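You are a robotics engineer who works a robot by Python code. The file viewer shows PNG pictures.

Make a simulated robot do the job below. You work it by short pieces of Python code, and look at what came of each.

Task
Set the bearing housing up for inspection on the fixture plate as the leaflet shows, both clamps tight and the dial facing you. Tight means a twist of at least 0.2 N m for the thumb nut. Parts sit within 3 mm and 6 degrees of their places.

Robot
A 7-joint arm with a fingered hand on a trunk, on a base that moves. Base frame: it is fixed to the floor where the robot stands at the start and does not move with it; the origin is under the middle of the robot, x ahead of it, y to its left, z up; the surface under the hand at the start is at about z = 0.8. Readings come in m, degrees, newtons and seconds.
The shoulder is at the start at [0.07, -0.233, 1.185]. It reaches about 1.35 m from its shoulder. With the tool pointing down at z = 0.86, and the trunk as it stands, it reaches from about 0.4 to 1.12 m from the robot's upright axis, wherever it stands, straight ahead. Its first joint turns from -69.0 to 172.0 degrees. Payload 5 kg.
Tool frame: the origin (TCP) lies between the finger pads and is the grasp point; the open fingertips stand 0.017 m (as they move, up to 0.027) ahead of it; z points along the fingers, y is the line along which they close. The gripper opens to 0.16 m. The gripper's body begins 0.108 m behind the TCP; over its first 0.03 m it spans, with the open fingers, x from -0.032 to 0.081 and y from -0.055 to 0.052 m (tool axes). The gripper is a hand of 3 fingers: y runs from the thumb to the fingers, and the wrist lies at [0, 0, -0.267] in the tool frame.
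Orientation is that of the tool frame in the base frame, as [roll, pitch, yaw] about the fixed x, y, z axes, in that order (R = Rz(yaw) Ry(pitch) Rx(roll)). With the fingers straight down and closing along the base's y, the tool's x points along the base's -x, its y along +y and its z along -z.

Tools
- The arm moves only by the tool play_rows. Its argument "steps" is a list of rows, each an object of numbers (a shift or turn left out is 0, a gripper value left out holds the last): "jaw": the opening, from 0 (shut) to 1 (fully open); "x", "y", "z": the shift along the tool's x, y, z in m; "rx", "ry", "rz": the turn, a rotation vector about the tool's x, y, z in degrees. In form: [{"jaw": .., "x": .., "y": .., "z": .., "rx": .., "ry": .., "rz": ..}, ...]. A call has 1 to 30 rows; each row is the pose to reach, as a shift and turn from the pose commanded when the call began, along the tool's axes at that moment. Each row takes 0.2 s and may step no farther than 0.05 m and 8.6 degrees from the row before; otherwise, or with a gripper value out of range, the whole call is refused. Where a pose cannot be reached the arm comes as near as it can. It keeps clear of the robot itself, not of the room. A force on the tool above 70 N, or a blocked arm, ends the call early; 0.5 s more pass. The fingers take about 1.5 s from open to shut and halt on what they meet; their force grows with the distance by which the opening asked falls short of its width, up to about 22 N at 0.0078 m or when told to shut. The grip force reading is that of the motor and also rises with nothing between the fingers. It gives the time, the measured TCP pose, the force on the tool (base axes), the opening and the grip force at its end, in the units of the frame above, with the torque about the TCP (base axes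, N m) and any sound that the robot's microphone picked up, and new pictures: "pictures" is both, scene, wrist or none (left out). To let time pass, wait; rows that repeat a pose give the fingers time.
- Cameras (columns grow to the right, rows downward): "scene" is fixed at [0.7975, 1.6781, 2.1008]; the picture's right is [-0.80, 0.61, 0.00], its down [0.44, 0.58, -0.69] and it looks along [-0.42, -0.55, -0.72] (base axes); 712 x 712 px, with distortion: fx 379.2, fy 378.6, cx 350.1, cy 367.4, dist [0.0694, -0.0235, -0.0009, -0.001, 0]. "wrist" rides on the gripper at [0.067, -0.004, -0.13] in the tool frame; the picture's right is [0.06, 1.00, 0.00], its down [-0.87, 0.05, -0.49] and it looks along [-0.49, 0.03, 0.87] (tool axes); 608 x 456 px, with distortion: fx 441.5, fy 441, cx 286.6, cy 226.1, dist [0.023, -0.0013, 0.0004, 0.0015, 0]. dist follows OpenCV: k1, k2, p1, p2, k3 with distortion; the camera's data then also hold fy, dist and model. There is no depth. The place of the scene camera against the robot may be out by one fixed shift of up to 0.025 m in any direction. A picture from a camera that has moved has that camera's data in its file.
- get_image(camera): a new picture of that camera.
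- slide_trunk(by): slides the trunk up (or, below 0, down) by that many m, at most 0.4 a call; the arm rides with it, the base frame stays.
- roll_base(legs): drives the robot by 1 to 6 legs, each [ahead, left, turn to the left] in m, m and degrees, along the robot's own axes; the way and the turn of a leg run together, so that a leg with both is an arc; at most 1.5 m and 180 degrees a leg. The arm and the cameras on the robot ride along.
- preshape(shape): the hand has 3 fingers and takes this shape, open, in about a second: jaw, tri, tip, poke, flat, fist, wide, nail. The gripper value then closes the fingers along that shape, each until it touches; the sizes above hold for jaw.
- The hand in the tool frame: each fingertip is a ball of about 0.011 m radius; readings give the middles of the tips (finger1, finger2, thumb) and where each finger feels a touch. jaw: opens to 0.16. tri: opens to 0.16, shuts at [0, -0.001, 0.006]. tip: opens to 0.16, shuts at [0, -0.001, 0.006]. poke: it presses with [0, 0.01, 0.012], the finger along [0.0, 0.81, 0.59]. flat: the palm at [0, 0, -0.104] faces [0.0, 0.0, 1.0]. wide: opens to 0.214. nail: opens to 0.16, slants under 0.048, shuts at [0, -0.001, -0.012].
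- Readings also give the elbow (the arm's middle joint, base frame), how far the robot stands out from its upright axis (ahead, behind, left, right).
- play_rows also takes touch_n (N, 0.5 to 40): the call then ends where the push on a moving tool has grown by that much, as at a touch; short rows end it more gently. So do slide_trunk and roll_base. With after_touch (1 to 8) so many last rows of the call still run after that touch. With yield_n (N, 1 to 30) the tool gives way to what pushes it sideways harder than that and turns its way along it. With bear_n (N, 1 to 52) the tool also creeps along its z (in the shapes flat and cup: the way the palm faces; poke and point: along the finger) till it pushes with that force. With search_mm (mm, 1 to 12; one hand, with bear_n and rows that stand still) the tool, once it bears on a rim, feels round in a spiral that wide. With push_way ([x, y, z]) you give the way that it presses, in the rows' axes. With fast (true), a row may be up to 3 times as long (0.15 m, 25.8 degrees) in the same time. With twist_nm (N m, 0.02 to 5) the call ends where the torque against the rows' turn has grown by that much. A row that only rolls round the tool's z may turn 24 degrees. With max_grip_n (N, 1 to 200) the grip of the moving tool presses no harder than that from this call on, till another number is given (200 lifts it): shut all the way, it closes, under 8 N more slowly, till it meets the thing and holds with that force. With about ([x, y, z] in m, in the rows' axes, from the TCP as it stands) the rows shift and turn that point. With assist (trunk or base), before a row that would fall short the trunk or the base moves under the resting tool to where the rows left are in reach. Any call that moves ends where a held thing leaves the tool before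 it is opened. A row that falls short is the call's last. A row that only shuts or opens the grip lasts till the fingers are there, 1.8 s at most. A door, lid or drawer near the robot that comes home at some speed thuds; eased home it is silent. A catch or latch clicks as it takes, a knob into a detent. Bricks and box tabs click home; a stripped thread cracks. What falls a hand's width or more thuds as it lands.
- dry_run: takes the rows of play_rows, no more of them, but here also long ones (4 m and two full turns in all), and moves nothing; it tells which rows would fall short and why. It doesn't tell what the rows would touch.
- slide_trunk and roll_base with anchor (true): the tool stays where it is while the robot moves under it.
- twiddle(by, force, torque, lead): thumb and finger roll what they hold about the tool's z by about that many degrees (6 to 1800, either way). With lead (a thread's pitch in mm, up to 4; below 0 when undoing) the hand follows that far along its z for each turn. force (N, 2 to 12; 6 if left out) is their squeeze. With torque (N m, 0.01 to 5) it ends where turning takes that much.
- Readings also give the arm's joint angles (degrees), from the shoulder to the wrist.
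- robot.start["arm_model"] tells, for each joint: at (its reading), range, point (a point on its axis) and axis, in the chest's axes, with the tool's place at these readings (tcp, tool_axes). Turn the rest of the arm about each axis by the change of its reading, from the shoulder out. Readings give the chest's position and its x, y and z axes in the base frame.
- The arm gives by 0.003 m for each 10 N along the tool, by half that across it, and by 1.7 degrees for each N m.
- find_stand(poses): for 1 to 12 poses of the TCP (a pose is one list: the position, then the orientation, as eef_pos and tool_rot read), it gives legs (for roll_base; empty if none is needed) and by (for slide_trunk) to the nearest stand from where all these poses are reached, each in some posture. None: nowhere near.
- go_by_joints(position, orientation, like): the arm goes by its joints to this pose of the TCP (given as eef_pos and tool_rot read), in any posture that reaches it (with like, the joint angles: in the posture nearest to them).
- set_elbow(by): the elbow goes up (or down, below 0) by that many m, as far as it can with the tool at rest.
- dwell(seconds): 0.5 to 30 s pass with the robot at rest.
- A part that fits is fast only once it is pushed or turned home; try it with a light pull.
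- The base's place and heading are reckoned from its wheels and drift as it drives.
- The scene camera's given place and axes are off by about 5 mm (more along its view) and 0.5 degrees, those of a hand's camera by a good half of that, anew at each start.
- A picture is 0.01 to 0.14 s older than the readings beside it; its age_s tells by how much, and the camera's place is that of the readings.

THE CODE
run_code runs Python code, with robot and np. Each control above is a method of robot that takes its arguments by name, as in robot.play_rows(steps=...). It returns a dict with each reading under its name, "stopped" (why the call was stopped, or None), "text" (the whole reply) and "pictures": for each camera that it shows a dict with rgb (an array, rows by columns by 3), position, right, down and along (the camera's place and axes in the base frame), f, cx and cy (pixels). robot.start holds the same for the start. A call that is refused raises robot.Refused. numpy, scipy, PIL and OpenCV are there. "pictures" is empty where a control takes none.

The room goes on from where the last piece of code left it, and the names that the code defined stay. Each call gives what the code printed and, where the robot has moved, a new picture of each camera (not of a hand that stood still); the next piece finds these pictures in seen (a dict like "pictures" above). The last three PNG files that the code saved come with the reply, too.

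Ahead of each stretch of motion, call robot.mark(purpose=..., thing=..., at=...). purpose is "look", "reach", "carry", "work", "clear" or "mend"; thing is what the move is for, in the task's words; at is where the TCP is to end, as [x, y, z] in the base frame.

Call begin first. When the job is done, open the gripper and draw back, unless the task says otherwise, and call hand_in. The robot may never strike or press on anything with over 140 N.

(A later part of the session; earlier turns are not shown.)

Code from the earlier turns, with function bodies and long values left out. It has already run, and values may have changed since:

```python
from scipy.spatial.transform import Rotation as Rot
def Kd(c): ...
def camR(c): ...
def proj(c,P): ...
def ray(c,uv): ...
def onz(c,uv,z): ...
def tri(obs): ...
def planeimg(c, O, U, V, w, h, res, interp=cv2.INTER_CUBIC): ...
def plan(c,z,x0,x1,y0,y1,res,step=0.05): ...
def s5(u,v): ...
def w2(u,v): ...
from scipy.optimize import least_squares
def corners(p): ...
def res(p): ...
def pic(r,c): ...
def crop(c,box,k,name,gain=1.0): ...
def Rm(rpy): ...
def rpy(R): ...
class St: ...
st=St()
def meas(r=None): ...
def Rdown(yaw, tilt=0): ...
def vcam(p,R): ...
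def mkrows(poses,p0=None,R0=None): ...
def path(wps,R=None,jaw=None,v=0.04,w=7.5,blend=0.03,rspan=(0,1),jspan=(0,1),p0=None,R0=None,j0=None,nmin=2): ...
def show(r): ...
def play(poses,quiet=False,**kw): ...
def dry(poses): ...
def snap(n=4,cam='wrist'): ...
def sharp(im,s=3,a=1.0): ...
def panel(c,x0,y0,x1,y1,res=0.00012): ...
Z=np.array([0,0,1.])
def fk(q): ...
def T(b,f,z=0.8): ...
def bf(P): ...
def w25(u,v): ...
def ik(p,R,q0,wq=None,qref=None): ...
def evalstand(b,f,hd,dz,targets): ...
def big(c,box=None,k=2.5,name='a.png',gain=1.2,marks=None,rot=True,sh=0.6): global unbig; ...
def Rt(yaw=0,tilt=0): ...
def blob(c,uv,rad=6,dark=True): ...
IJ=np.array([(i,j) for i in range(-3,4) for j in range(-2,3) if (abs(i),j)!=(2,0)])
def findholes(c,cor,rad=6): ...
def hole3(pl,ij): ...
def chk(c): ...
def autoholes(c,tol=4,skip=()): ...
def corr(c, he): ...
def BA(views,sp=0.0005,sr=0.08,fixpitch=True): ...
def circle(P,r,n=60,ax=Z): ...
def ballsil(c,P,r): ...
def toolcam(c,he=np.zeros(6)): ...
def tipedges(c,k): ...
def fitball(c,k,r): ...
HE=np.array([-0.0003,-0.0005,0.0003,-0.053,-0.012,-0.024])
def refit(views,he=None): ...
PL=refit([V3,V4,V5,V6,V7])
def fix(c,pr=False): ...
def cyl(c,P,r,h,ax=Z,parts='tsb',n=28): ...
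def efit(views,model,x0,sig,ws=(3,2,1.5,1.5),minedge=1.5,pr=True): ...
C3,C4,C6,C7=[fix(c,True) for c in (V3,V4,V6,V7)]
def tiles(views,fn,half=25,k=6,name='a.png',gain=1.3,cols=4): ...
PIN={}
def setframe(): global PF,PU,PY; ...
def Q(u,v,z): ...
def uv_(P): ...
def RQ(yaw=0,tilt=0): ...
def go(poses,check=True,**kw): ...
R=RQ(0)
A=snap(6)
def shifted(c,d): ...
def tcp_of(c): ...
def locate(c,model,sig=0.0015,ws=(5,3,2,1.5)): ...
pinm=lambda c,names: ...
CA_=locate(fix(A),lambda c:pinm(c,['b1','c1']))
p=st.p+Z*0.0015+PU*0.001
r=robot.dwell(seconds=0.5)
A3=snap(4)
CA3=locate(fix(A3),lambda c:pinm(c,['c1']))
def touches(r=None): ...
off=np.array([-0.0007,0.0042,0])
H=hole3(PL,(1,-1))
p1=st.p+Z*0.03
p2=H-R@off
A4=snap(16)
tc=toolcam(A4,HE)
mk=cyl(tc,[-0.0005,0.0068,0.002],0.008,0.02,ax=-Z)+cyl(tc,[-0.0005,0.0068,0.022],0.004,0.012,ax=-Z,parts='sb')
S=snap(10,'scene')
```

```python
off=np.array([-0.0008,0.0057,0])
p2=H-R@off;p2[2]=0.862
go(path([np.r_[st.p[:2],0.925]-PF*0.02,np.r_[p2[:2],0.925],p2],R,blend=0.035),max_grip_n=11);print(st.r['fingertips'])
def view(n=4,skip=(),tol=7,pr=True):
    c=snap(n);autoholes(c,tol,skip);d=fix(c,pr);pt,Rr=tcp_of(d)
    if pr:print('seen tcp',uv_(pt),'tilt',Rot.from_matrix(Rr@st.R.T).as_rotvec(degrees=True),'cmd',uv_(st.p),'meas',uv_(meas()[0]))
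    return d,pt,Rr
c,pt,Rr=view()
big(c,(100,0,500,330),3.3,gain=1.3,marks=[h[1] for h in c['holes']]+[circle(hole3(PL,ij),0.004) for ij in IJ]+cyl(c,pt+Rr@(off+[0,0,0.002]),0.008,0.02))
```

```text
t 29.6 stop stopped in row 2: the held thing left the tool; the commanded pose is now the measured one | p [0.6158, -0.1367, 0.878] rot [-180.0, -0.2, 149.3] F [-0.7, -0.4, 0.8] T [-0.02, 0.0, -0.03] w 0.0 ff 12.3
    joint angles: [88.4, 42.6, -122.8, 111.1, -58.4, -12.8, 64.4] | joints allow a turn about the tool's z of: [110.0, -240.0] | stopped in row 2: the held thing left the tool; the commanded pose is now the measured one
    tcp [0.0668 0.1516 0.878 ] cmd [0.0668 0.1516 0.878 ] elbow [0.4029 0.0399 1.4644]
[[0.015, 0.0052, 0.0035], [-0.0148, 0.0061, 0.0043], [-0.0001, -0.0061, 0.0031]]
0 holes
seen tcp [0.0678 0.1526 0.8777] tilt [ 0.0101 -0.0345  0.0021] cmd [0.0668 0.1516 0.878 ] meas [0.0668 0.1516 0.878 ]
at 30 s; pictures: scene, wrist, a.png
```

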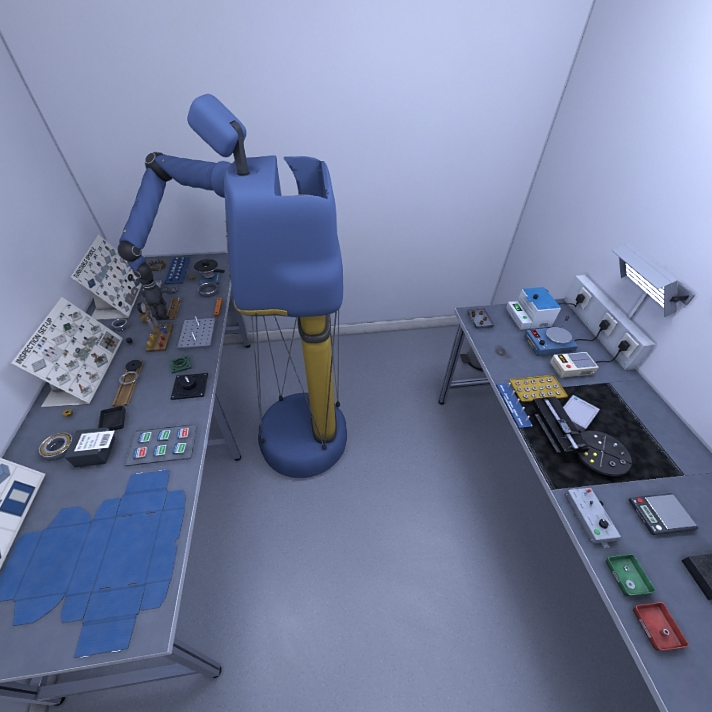

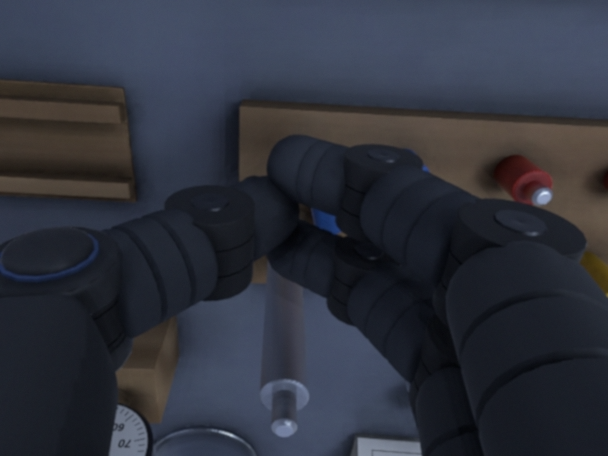

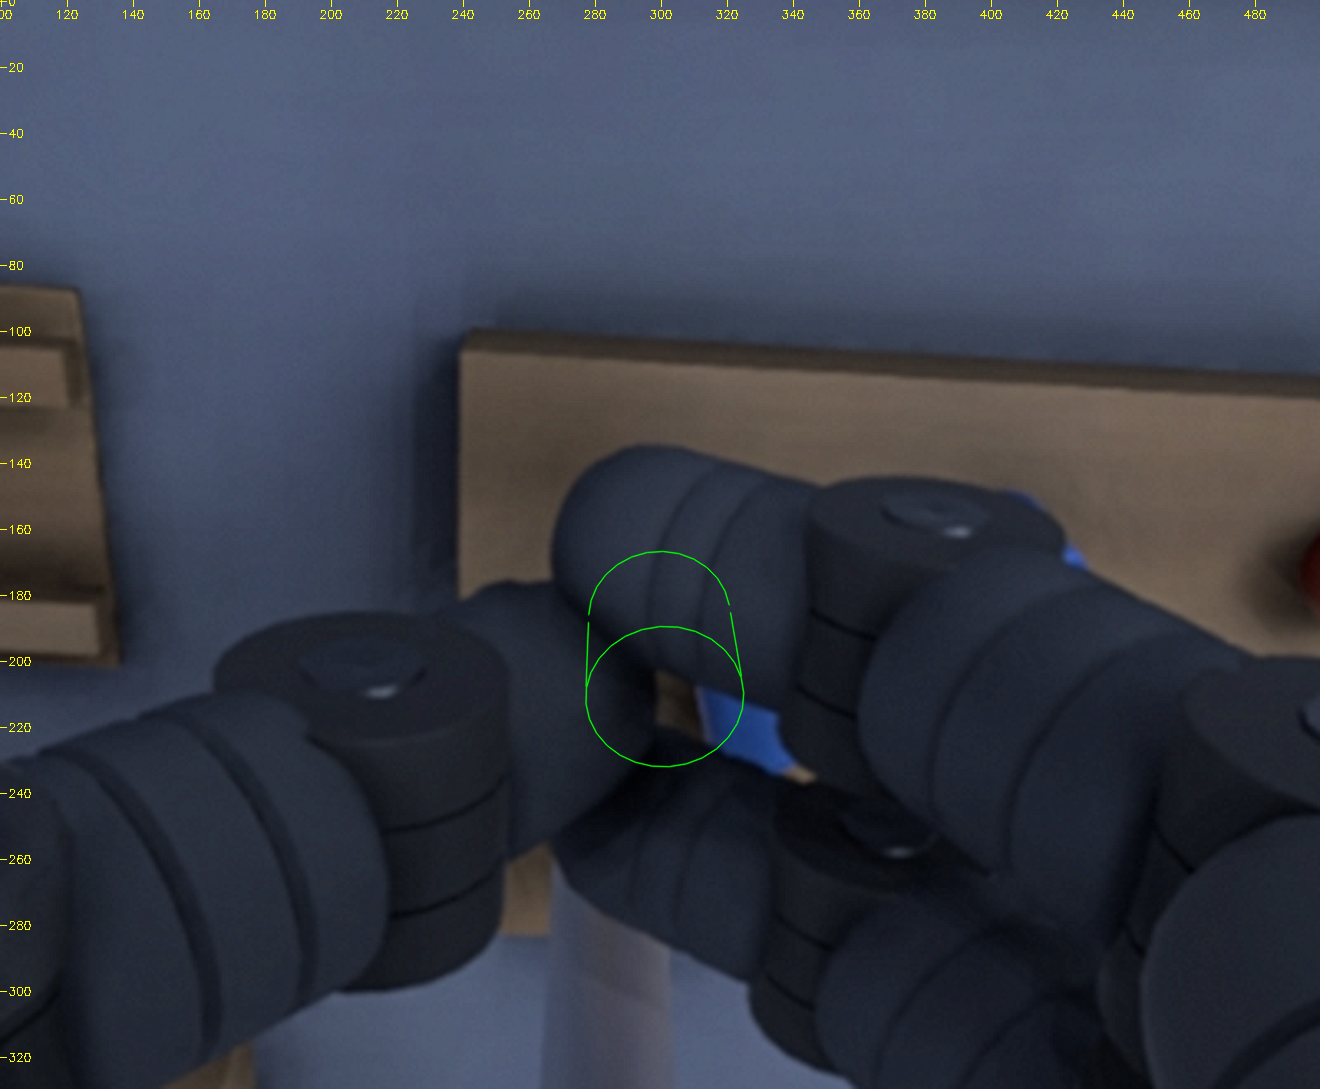

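```python
robot.mark(purpose='mend',thing='dropped blue rest pin',at=st.p.tolist())
go([(st.p,st.R,0.4)]);print(st.r['fingertips'])
B1=snap(8);CB1=locate(fix(B1),lambda c:pinm(c,['c1','c2','b2']))
big(CB1,(180,80,500,340),4,gain=1.5)
S=snap(10,'scene');crop(S,(135,300,200,360),16,'c.png',1.5)
```

```text
t 30.8 stop None | p [0.6164, -0.1359, 0.8778] rot [-179.9, -0.2, 149.3] F [0.1, 0.9, 0.0] T [0.01, 0.01, -0.01] w 0.0635 ff 0.1
    mean force: [0.06, 0.17, 0.05] | joint angles: [88.3, 42.7, -122.9, 111.1, -58.4, -13.0, 64.5] | joints allow a turn about the tool's z of: [110.0, -240.0]
    tcp [0.0658 0.1517 0.8778] cmd [0.0668 0.1516 0.878 ] elbow [0.4017 0.0394 1.4648]
[[0.0142, 0.0417, 0.0074], [-0.0151, 0.0418, 0.0061], [0.0007, -0.0438, 0.0056]]
fit [0.     0.0003 0.0001] med px 0.13 used [112]
at 31 s; pictures: scene, wrist, a.png, c.png
```

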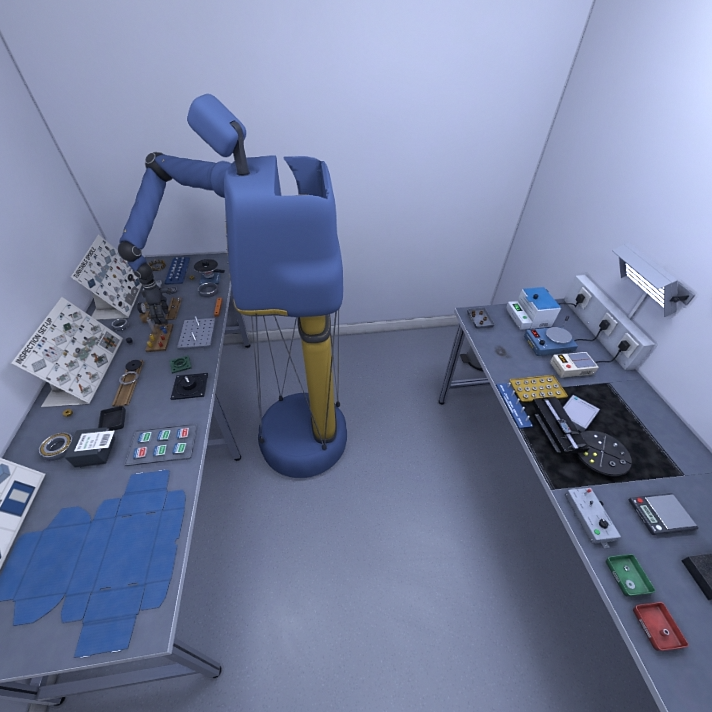

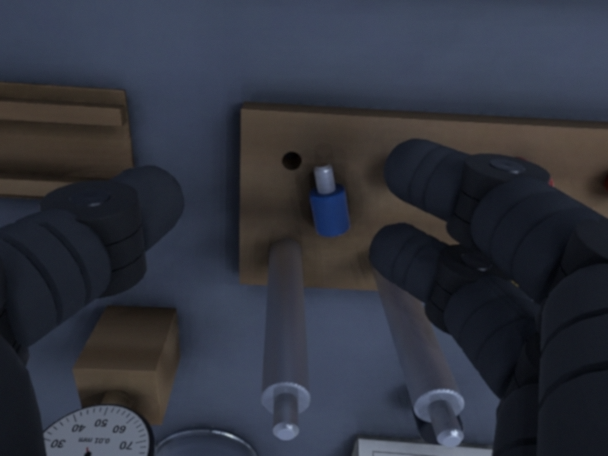

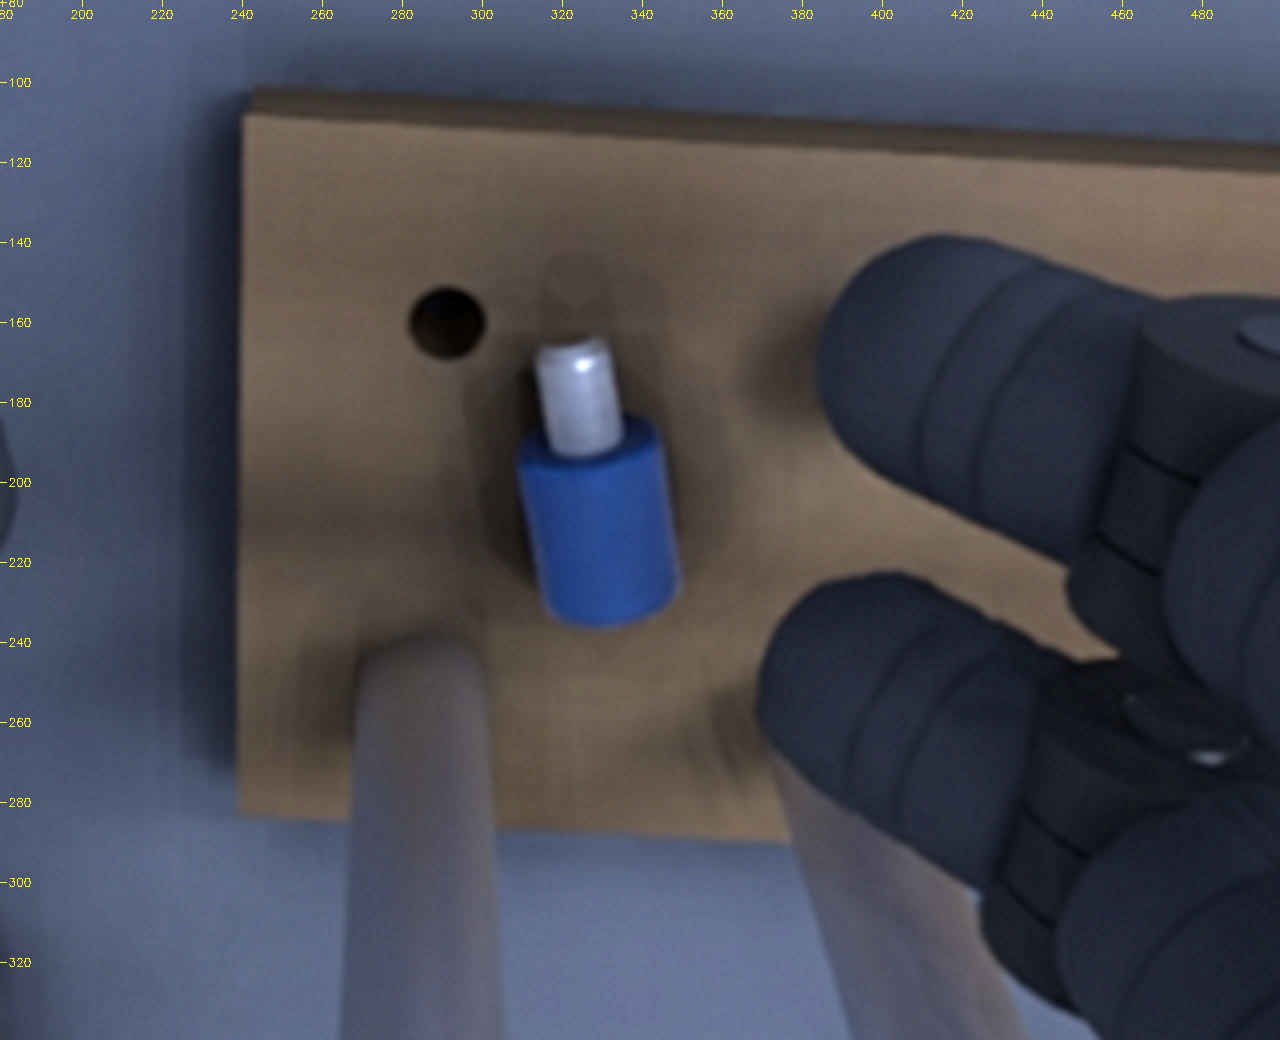

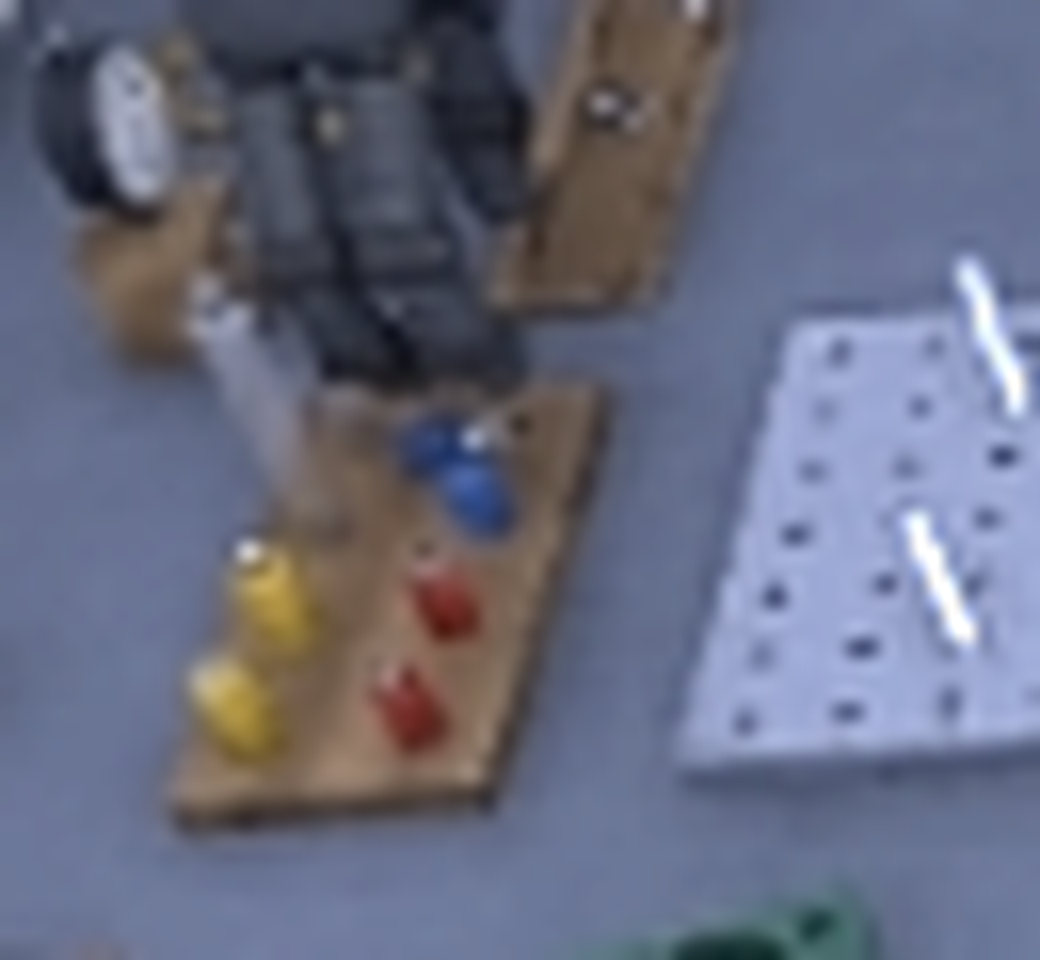

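```python
def lying(x,c):
    ax=PF*np.cos(np.radians(x[2]))-PU*np.sin(np.radians(x[2]))   # from spigot to head
    ctr_=Q(x[0],x[1],x[4])
    return cyl(c,ctr_-ax*0.01,0.008,0.02,ax=-ax,parts='nsb')+cyl(c,ctr_-ax*(0.01+x[3]),0.0039,x[3],ax=-ax,parts='s')
P=uv_(onz(CB1,(329,211),0.826));print(P)
xl=efit([CB1],lying,[P[0],P[1],12,0.012,0.826],[.003,.003,8,.0001,.0005],ws=(5,3,2,1.5))
hx=efit([CB1],lambda x,c:[circle(Q(x[0],x[1],0.818),x[2])],[0.065,0.156,0.004],[.002,.002,.001])
print('spigot end',uv_(onz(CB1,(322.3,166),0.826)))
big(CB1,(260,130,380,250),8,marks=lying(xl,CB1),gain=1.5)
def onx(c,uv,x):
    v=ray(c,uv);return c['position']+v*(x-c['position'][0])/v[0]
tc=toolcam(A,HE)
for n,uv,x in [('f1 knuckle',(452,160),0.026),('f1 l',(409,160),.026),('f1 r',(492,166),.026),('f2 knuckle',(424,252),-0.004),('th knuckle',(146,199),0.013),('th r',(192,197),0.013),('f1 mid joint',(592,232),0.027),('th mid joint',(-2,255),0.014)]:
    print(n,onx(tc,uv,x))
big(toolcam(A),None,2.4,'b.png',gain=2.2)
print(A['tips'])
```

```text
[0.0465 0.1763 0.826 ]
fit [ 0.0466  0.1745 14.6101  0.012   0.8267] med px 0.24 used [60]
fit [0.0651 0.1559 0.0043] med px 0.05 used [60]
spigot end [0.0517 0.1545 0.826 ]
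f1 knuckle [ 0.026   0.0445 -0.0146]
f1 l [ 0.026   0.0322 -0.0165]
f1 r [ 0.026   0.0542 -0.0176]
f2 knuckle [-0.004   0.0433 -0.0146]
th knuckle [ 0.013  -0.0376 -0.0227]
th r [ 0.013  -0.0259 -0.0199]
f1 mid joint [ 0.027   0.0584 -0.0541]
th mid joint [ 0.014  -0.0586 -0.0534]
[[ 0.0152  0.0254  0.0063]
 [-0.0143  0.0248  0.0063]
 [-0.0004 -0.0255  0.0046]]
at 31 s; pictures: a.png, b.png
```

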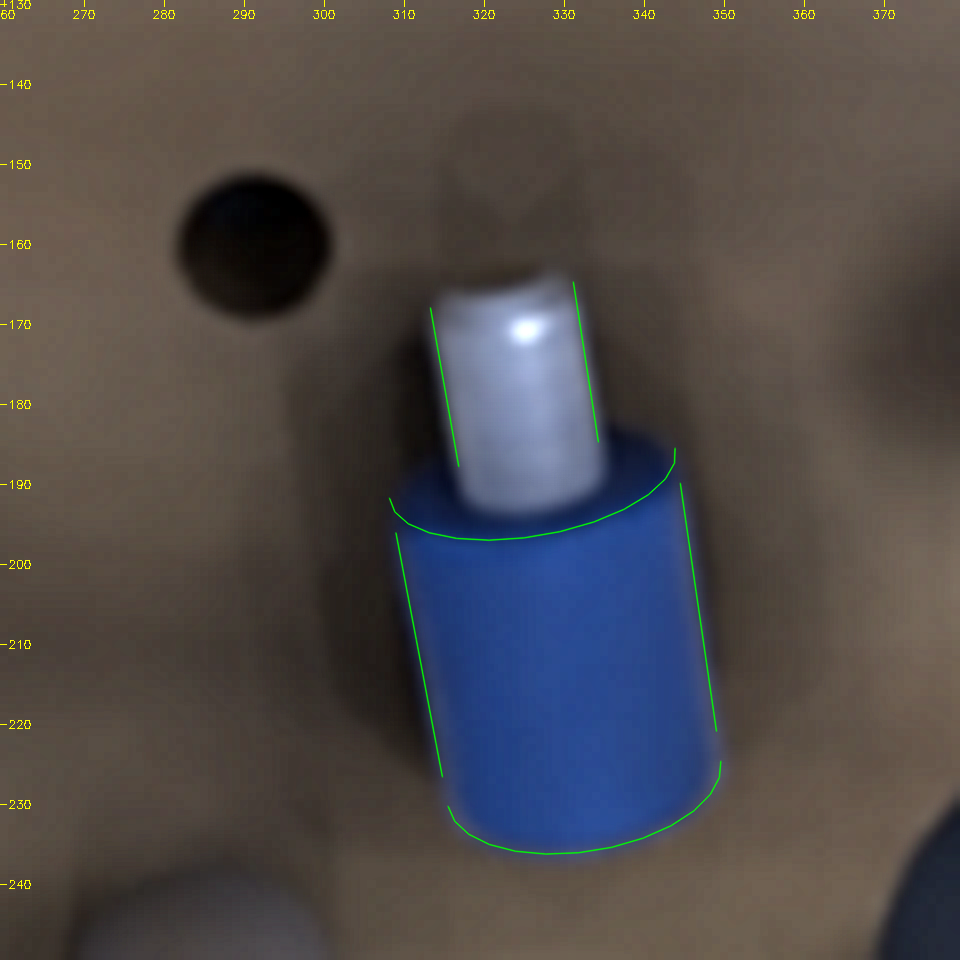

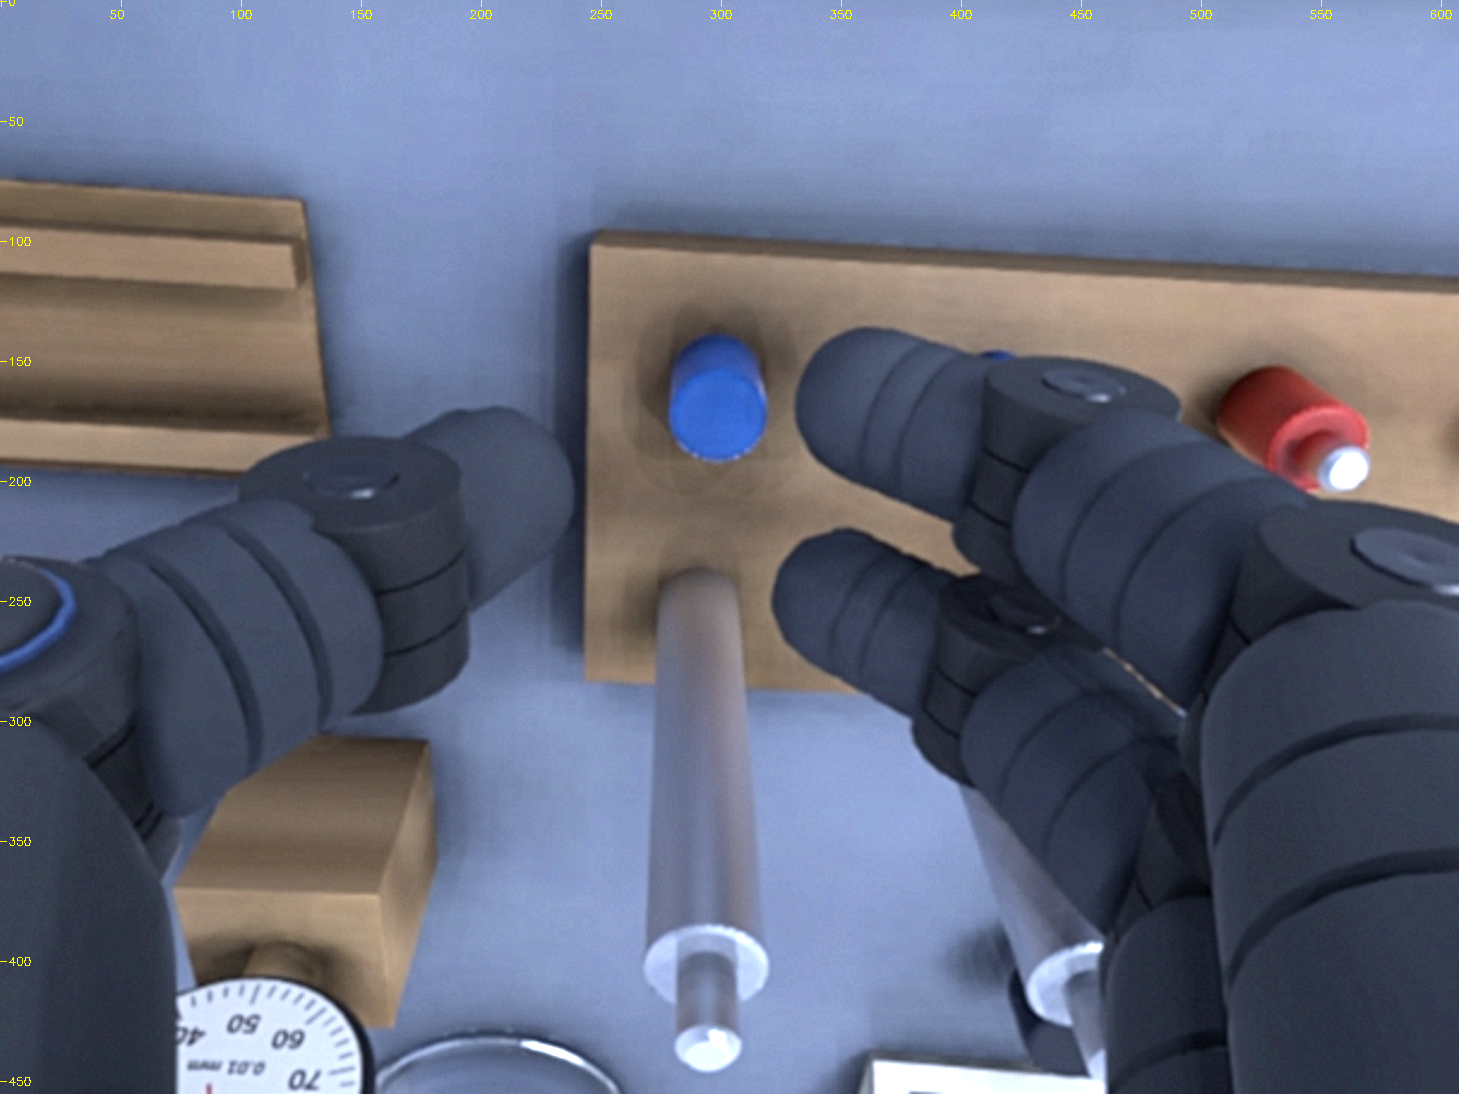

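```python
LY=xl.copy()
for n in PIN:
    z={'b':0.838,'r':0.838,'y':0.848,'c':0.908}[n[0]];PIN[n][4]=z-0.818;PIN[n][2]=z
for n,u,v in [('r1',-0.035,0.156),('r2',-0.085,0.156),('y1',-0.035,0.204),('y2',-0.085,0.204),('b2',0.015,0.156),('c1',0.065,0.204),('c2',0.015,0.204)]:
    PIN[n][:2]=Q(u,v,0)[:2]
s=least_squares(lambda z:proj(CA_,Q(-0.035,0.156,z[0]))-[559.6,195],[0.846]);print('red spigot top',s.x,s.fun)
R=RQ(-30);OFF=np.array([-0.0006,0.0035,0])
p=PIN['r2'][:3]-R@OFF;p[2]=0.874
robot.mark(purpose='reach',thing='red locating pin',at=p.tolist())
go(path([p],R,jaw=0.16,rspan=(0.35,1),jspan=(0,0.5)));print(st.r['fingertips'])
def pinview(names,n=4):
    c=locate(fix(snap(n)),lambda c:pinm(c,names));pt,Rr=tcp_of(c);print('seen tcp',uv_(pt),'cmd',uv_(st.p),'meas',uv_(meas()[0]));return c,pt,Rr
c,pt,Rr=pinview(['r2','y1','y2'])
big(c,(50,50,500,456),2.6,marks=pinm(c,['r2','y1','y2','r1']),gain=1.5)
```

```text
red spigot top [0.846] [ 0.0092 -0.0118]
t 32.9 stop None | p [0.6926, -0.01, 0.8738] rot [179.9, 0.1, 119.6] F [-0.6, -0.7, 1.0] T [-0.04, 0.02, 0.01] w 0.0253 ff 0.0
    joint angles: [83.5, 29.4, -116.0, 108.6, -63.9, -15.0, 106.2] | joints allow a turn about the tool's z of: [70.0, -280.0]
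    tcp [-0.0813  0.1533  0.8738] cmd [-0.0823  0.1537  0.874 ] elbow [0.29   0.1021 1.4255]
[[0.015, 0.0232, 0.0061], [-0.0157, 0.0238, 0.0079], [-0.0003, -0.025, 0.0052]]
fit [-0.0007 -0.0023 -0.0006] med px 0.31 used [142]
seen tcp [-0.0795  0.1545  0.8734] cmd [-0.0823  0.1537  0.874 ] meas [-0.0813  0.1533  0.8738]
at 33 s; pictures: scene, wrist, a.png
```

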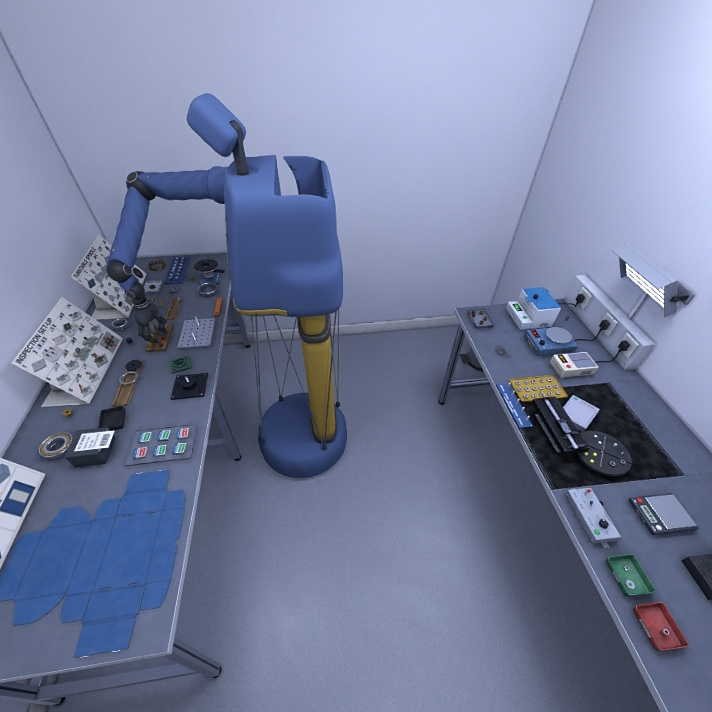

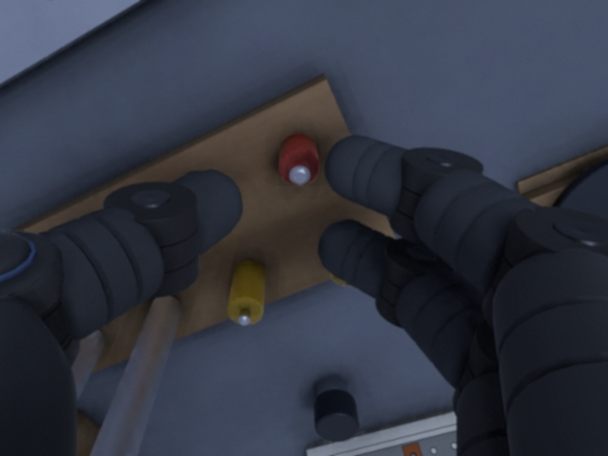

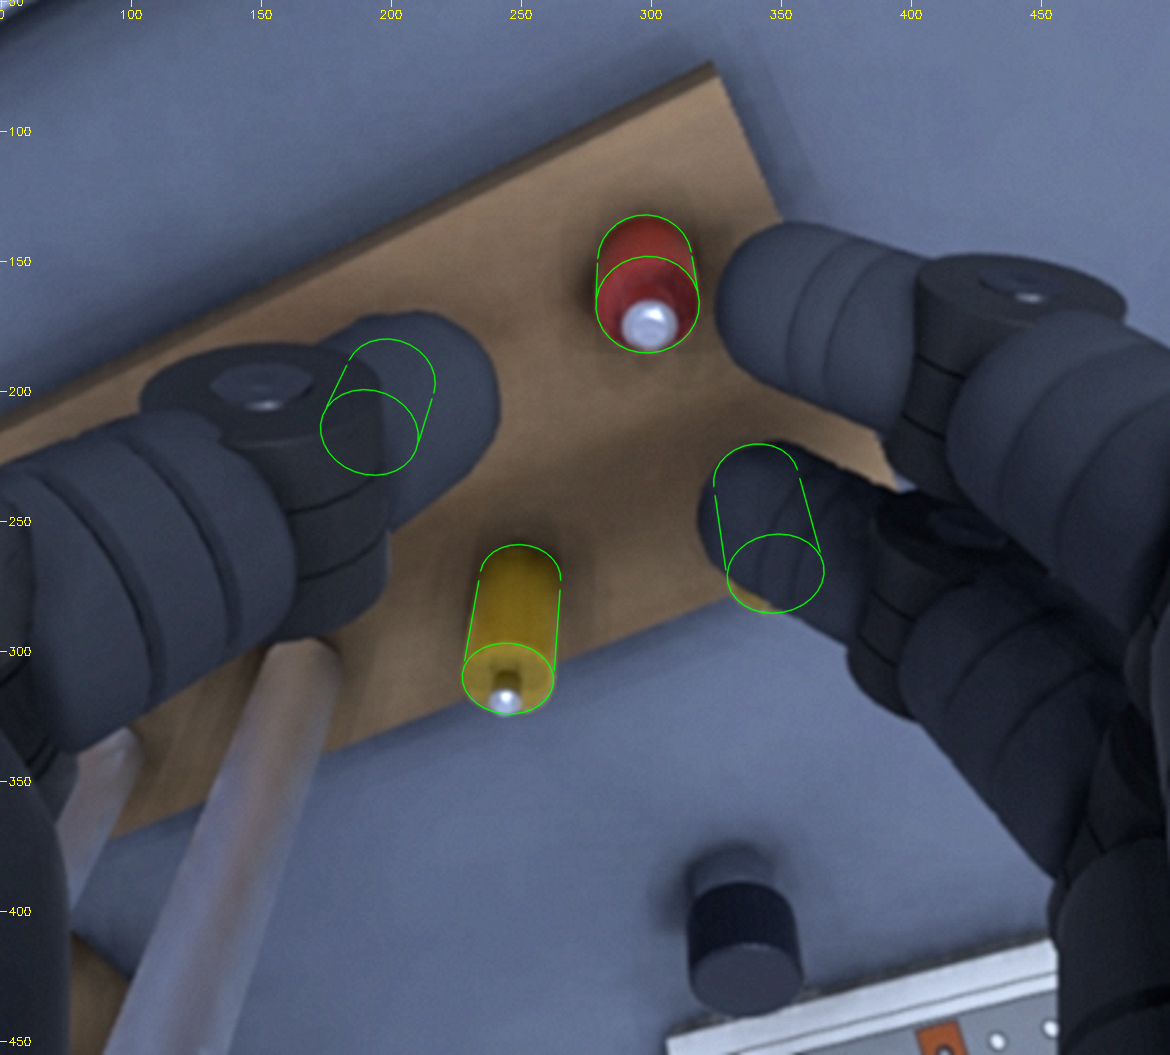

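```python
c,pt,Rr=pinview(['r2','y1'])
tgt=PIN['r2'][:3]-R@OFF;tgt[2]=0.8395
go(path([tgt-0.8*(pt-st.p)],R,v=0.015))
c,pt,Rr=pinview(['r2','y1']);print('pin in tool',Rr.T@(PIN['r2'][:3]-pt))
d=tgt-pt;d[2]=0
go([(st.p+d,R,0.06),(st.p+d,R,0.012)],max_grip_n=9);print(st.r['fingertips'])
r=robot.dwell(seconds=1.5);st.r=r;show(r);print(r['fingertips'])
A5=snap(6);big(toolcam(A5,HE),(230,120,370,280),6,gain=2)
```

```text
fit [-0.0007 -0.0023 -0.0007] med px 0.37 used [115]
seen tcp [-0.0795  0.1545  0.8733] cmd [-0.0823  0.1537  0.874 ] meas [-0.0813  0.1533  0.8738]
t 33.9 stop None | p [0.6966, -0.008, 0.8404] rot [-180.0, 0.0, 119.6] F [-0.4, 0.2, -0.1] T [-0.03, 0.01, 0.01] w 0.0262 ff 0.1
    joint angles: [81.0, 28.3, -116.9, 105.7, -61.9, -16.2, 104.4] | joints allow a turn about the tool's z of: [70.0, -280.0]
    tcp [-0.0851  0.1557  0.8404] cmd [-0.0845  0.1531  0.8401] elbow [0.2838 0.103  1.405 ]
fit [-0.0002 -0.0027  0.0002] med px 0.44 used [114]
seen tcp [-0.0831  0.1552  0.8391] cmd [-0.0845  0.1531  0.8401] meas [-0.0851  0.1557  0.8404]
pin in tool [0.0002 0.0021 0.0011]
t 35.4 stop None | p [0.6932, -0.0075, 0.8393] rot [179.9, 0.1, 119.6] F [0.1, -0.9, 1.1] T [-0.01, -0.05, 0.01] w 0.0004 ff 6.4
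    touch: [[0.007, 0.0074, 0.0059], [-0.0069, 0.0073, 0.0067], [-0.0001, -0.0038, 0.0061]] | joint angles: [81.0, 28.5, -116.9, 105.9, -61.9, -16.4, 104.4] | joints allow a turn about the tool's z of: [70.0, -280.0]
    tcp [-0.0838  0.1525  0.8393] cmd [-0.0837  0.1517  0.8401] elbow [0.2824 0.1046 1.4028]
[[0.0148, 0.0104, 0.007], [-0.0148, 0.0112, 0.006], [0.0003, -0.0125, 0.0054]]
t 36.9 stop None | p [0.6933, -0.0075, 0.8393] rot [179.9, 0.1, 119.6] F [0.6, 0.0, -0.3] T [0.0, -0.03, 0.01] w 0.0 ff 6.7
    mean force: [0.64, -0.6, 0.07] | touch: [[0.0065, 0.0076, 0.0065], [-0.0072, 0.0072, 0.0081], [0.0001, -0.0037, 0.006]] | joint angles: [81.0, 28.5, -116.9, 106.0, -61.9, -16.4, 104.4]
[[0.0144, 0.0115, 0.0068], [-0.0152, 0.0098, 0.0075], [0.0003, -0.0125, 0.0054]]
at 37 s; pictures: scene, wrist, a.png
```

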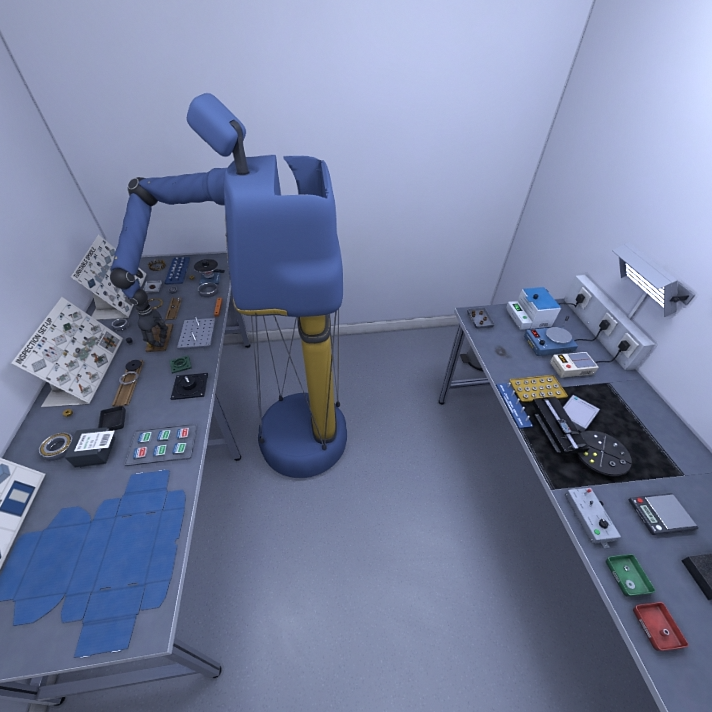

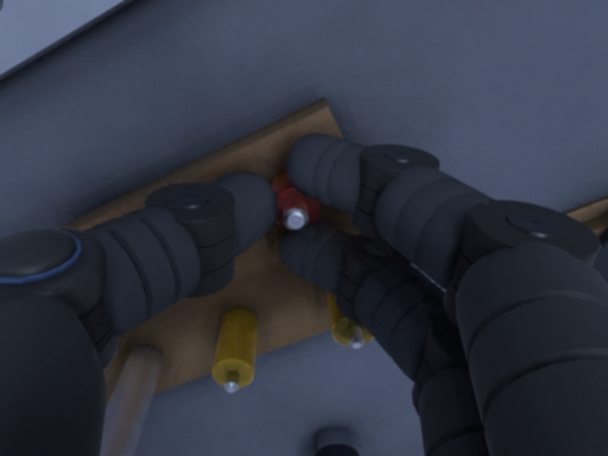

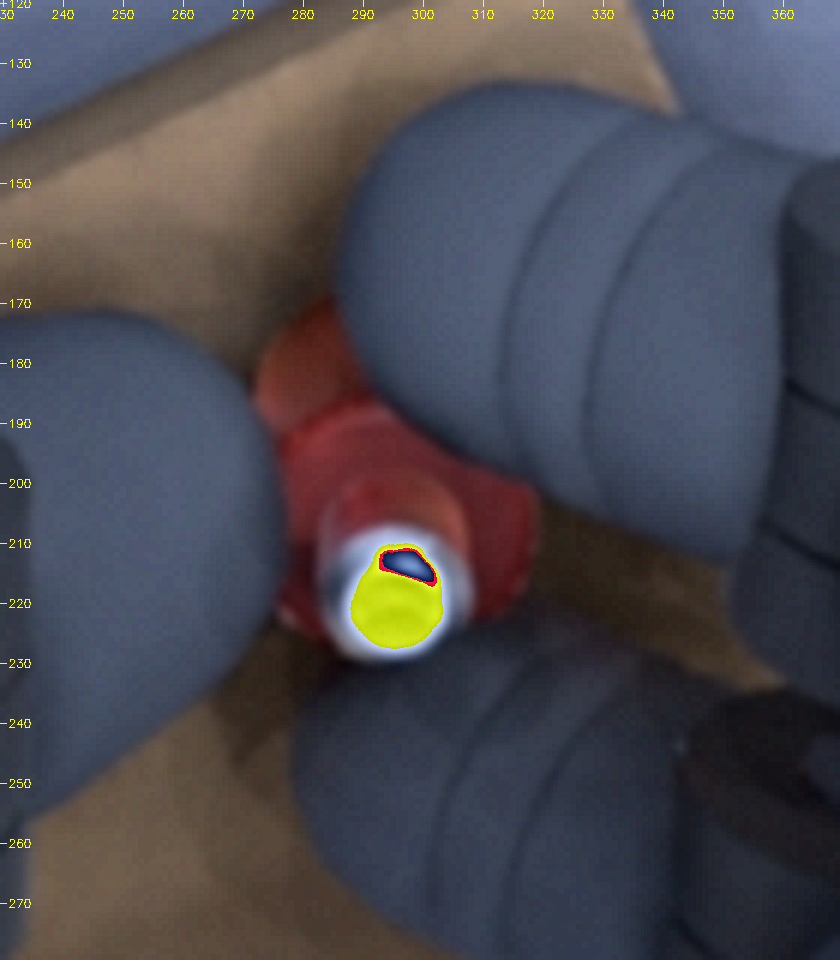

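```python
_big=big
def big(c,box=None,k=2.5,name='a.png',gain=1.2,marks=None,rot=True,sh=0.6): return _big(c,box,k,name,float(gain),marks,rot,sh)
def axisof(x): 
    a=np.array([-np.tan(np.radians(x[3])),-np.tan(np.radians(x[4])),-1]);return a/np.linalg.norm(a)
def heldred(x,c):
    a=axisof(x);return cyl(c,x[:3],0.0079,0.02,ax=a,parts='tb')+cyl(c,x[:3]+a*0.007,0.0039,0.007,ax=a,parts='fs')
tc=toolcam(A5,HE);x5=efit([tc],heldred,[0,0.0035,0.0015,0,0],[.001,.001,.001,2,2],minedge=2.5)
big(tc,(250,150,340,250),7,'a.png',gain=2,marks=heldred(x5,tc))
robot.mark(purpose='carry',thing='red locating pin',at=(hole3(PL,(1,1))+Z*0.022).tolist())
p=st.p+Z*0.0065
go([(p-Z*0.003,R),(p,R),(p,R),(p,R),(p,R),(p,R),(p,R)]);print(st.r['fingertips'])
A6=snap(6);tc=toolcam(A6,HE);x6=efit([tc],heldred,x5,[.001,.001,.001,2,2],minedge=2.5)
big(tc,(250,150,340,250),7,'b.png',gain=2,marks=heldred(x6,tc))
```

```text
fit [-0.0002  0.0036  0.0024 -0.4475  1.0753] med px 0.43 used [63]
t 38.3 stop None | p [0.6931, -0.0073, 0.8459] rot [179.9, 0.1, 119.6] F [0.5, -1.2, -1.1] T [-0.02, 0.01, 0.02] w 0.0 ff 6.4
    mean force: [0.67, -0.84, -0.09] | touch: [[0.0068, 0.0071, 0.0059], [-0.0069, 0.0065, 0.0067], [0.0001, -0.0034, 0.0066]] | joint angles: [82.0, 28.4, -117.4, 106.7, -61.9, -15.9, 105.2] | joints allow a turn about the tool's z of: [70.0, -280.0]
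    tcp [-0.0839  0.1523  0.8459] cmd [-0.0837  0.1517  0.8466] elbow [0.2792 0.1093 1.4125]
[[0.0144, 0.0115, 0.0068], [-0.0152, 0.0098, 0.0075], [0.0003, -0.0125, 0.0054]]
fit [-0.0013  0.0039  0.0052 -0.2544 -0.3905] med px 0.35 used [63]
at 38 s; pictures: scene, wrist, a.png, b.png
```

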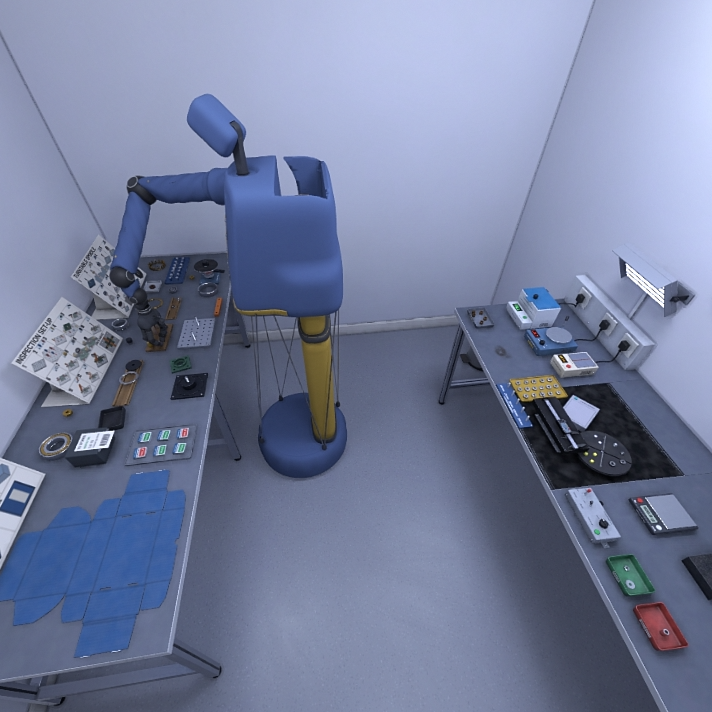

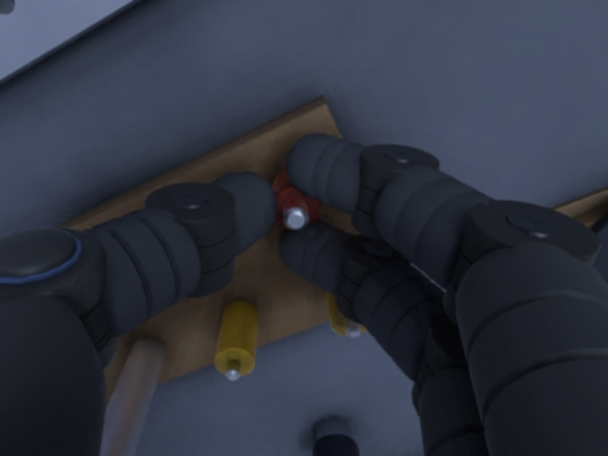

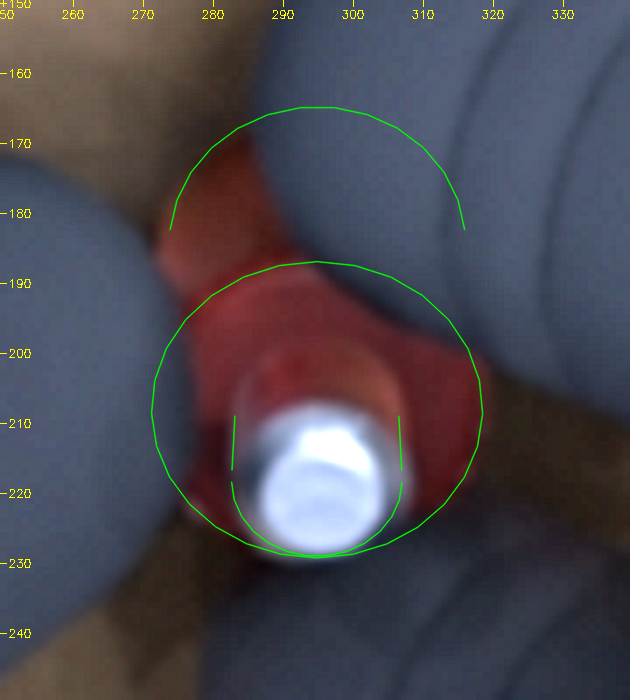

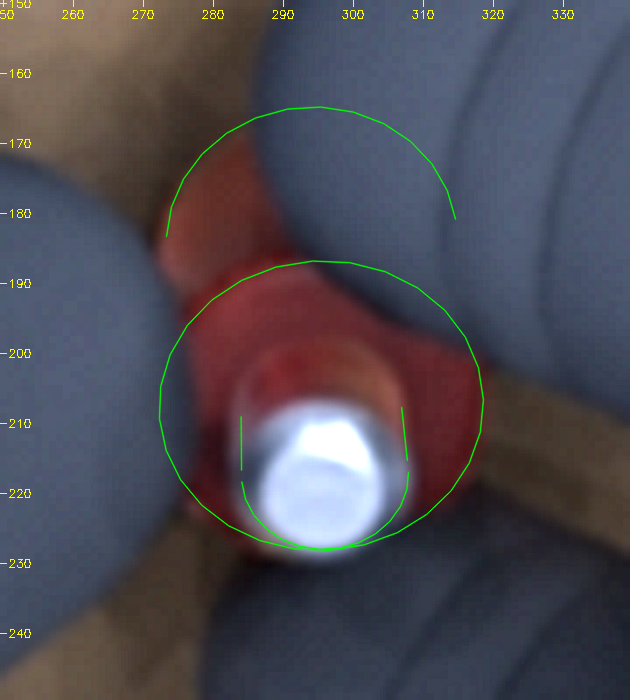

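```python
off=np.array([-0.0002,0.0037,0.0]);R=RQ(30);H=hole3(PL,(-1,-1))
p2=H-R@off;p2[2]=0.858
robot.mark(purpose='carry',thing='red locating pin',at=p2.tolist())
ps=path([np.r_[st.p[:2],0.905],np.r_[p2[:2],0.905],p2],R,blend=0.03,rspan=(0.15,0.8),v=0.035)
go([(st.p+Z*0.007,st.R)]+ps);print(st.r['fingertips'])
c,pt,Rr=view()
print('pin - hole',uv_(pt+Rr@(off+[0,0,0.032]))-uv_(H))
big(c,(100,0,500,330),3.3,gain=1.3,marks=[h[1] for h in c['holes']]+[circle(hole3(PL,ij),0.004) for ij in IJ]+cyl(c,pt+Rr@(off+[0,0,0.002]),0.008,0.02))
```

```text
t 41.8 stop None | p [0.507, 0.0357, 0.8563] rot [179.8, -0.2, 179.2] F [0.4, 0.2, 0.3] T [0.02, -0.05, 0.01] w 0.0005 ff 6.2
    touch: [[0.0083, 0.0073, 0.006], [-0.0071, 0.0072, 0.0071], [-0.0003, -0.0032, 0.005]] | joint angles: [82.8, 34.8, -126.8, 128.1, -59.2, -28.9, 56.5] | joints allow a turn about the tool's z of: [120.0, -230.0]
    tcp [-0.0262 -0.0297  0.8563] cmd [-0.0267 -0.0283  0.858 ] elbow [0.3413 0.0748 1.4182]
[[0.0144, 0.0115, 0.0068], [-0.0152, 0.0098, 0.0075], [0.0003, -0.0125, 0.0054]]
17 holes
pose fix [-0.8358 -1.3398 -0.5408 -0.0571 -0.3104 -0.0771] res px 2.848030288890366
seen tcp [-0.0256 -0.0292  0.8565] tilt [ 0.4161  0.2304 -0.1023] cmd [-0.0267 -0.0283  0.858 ] meas [-0.0262 -0.0297  0.8563]
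pin - hole [ 0.0009 -0.0011  0.0064]
at 42 s; pictures: scene, wrist, a.png
```

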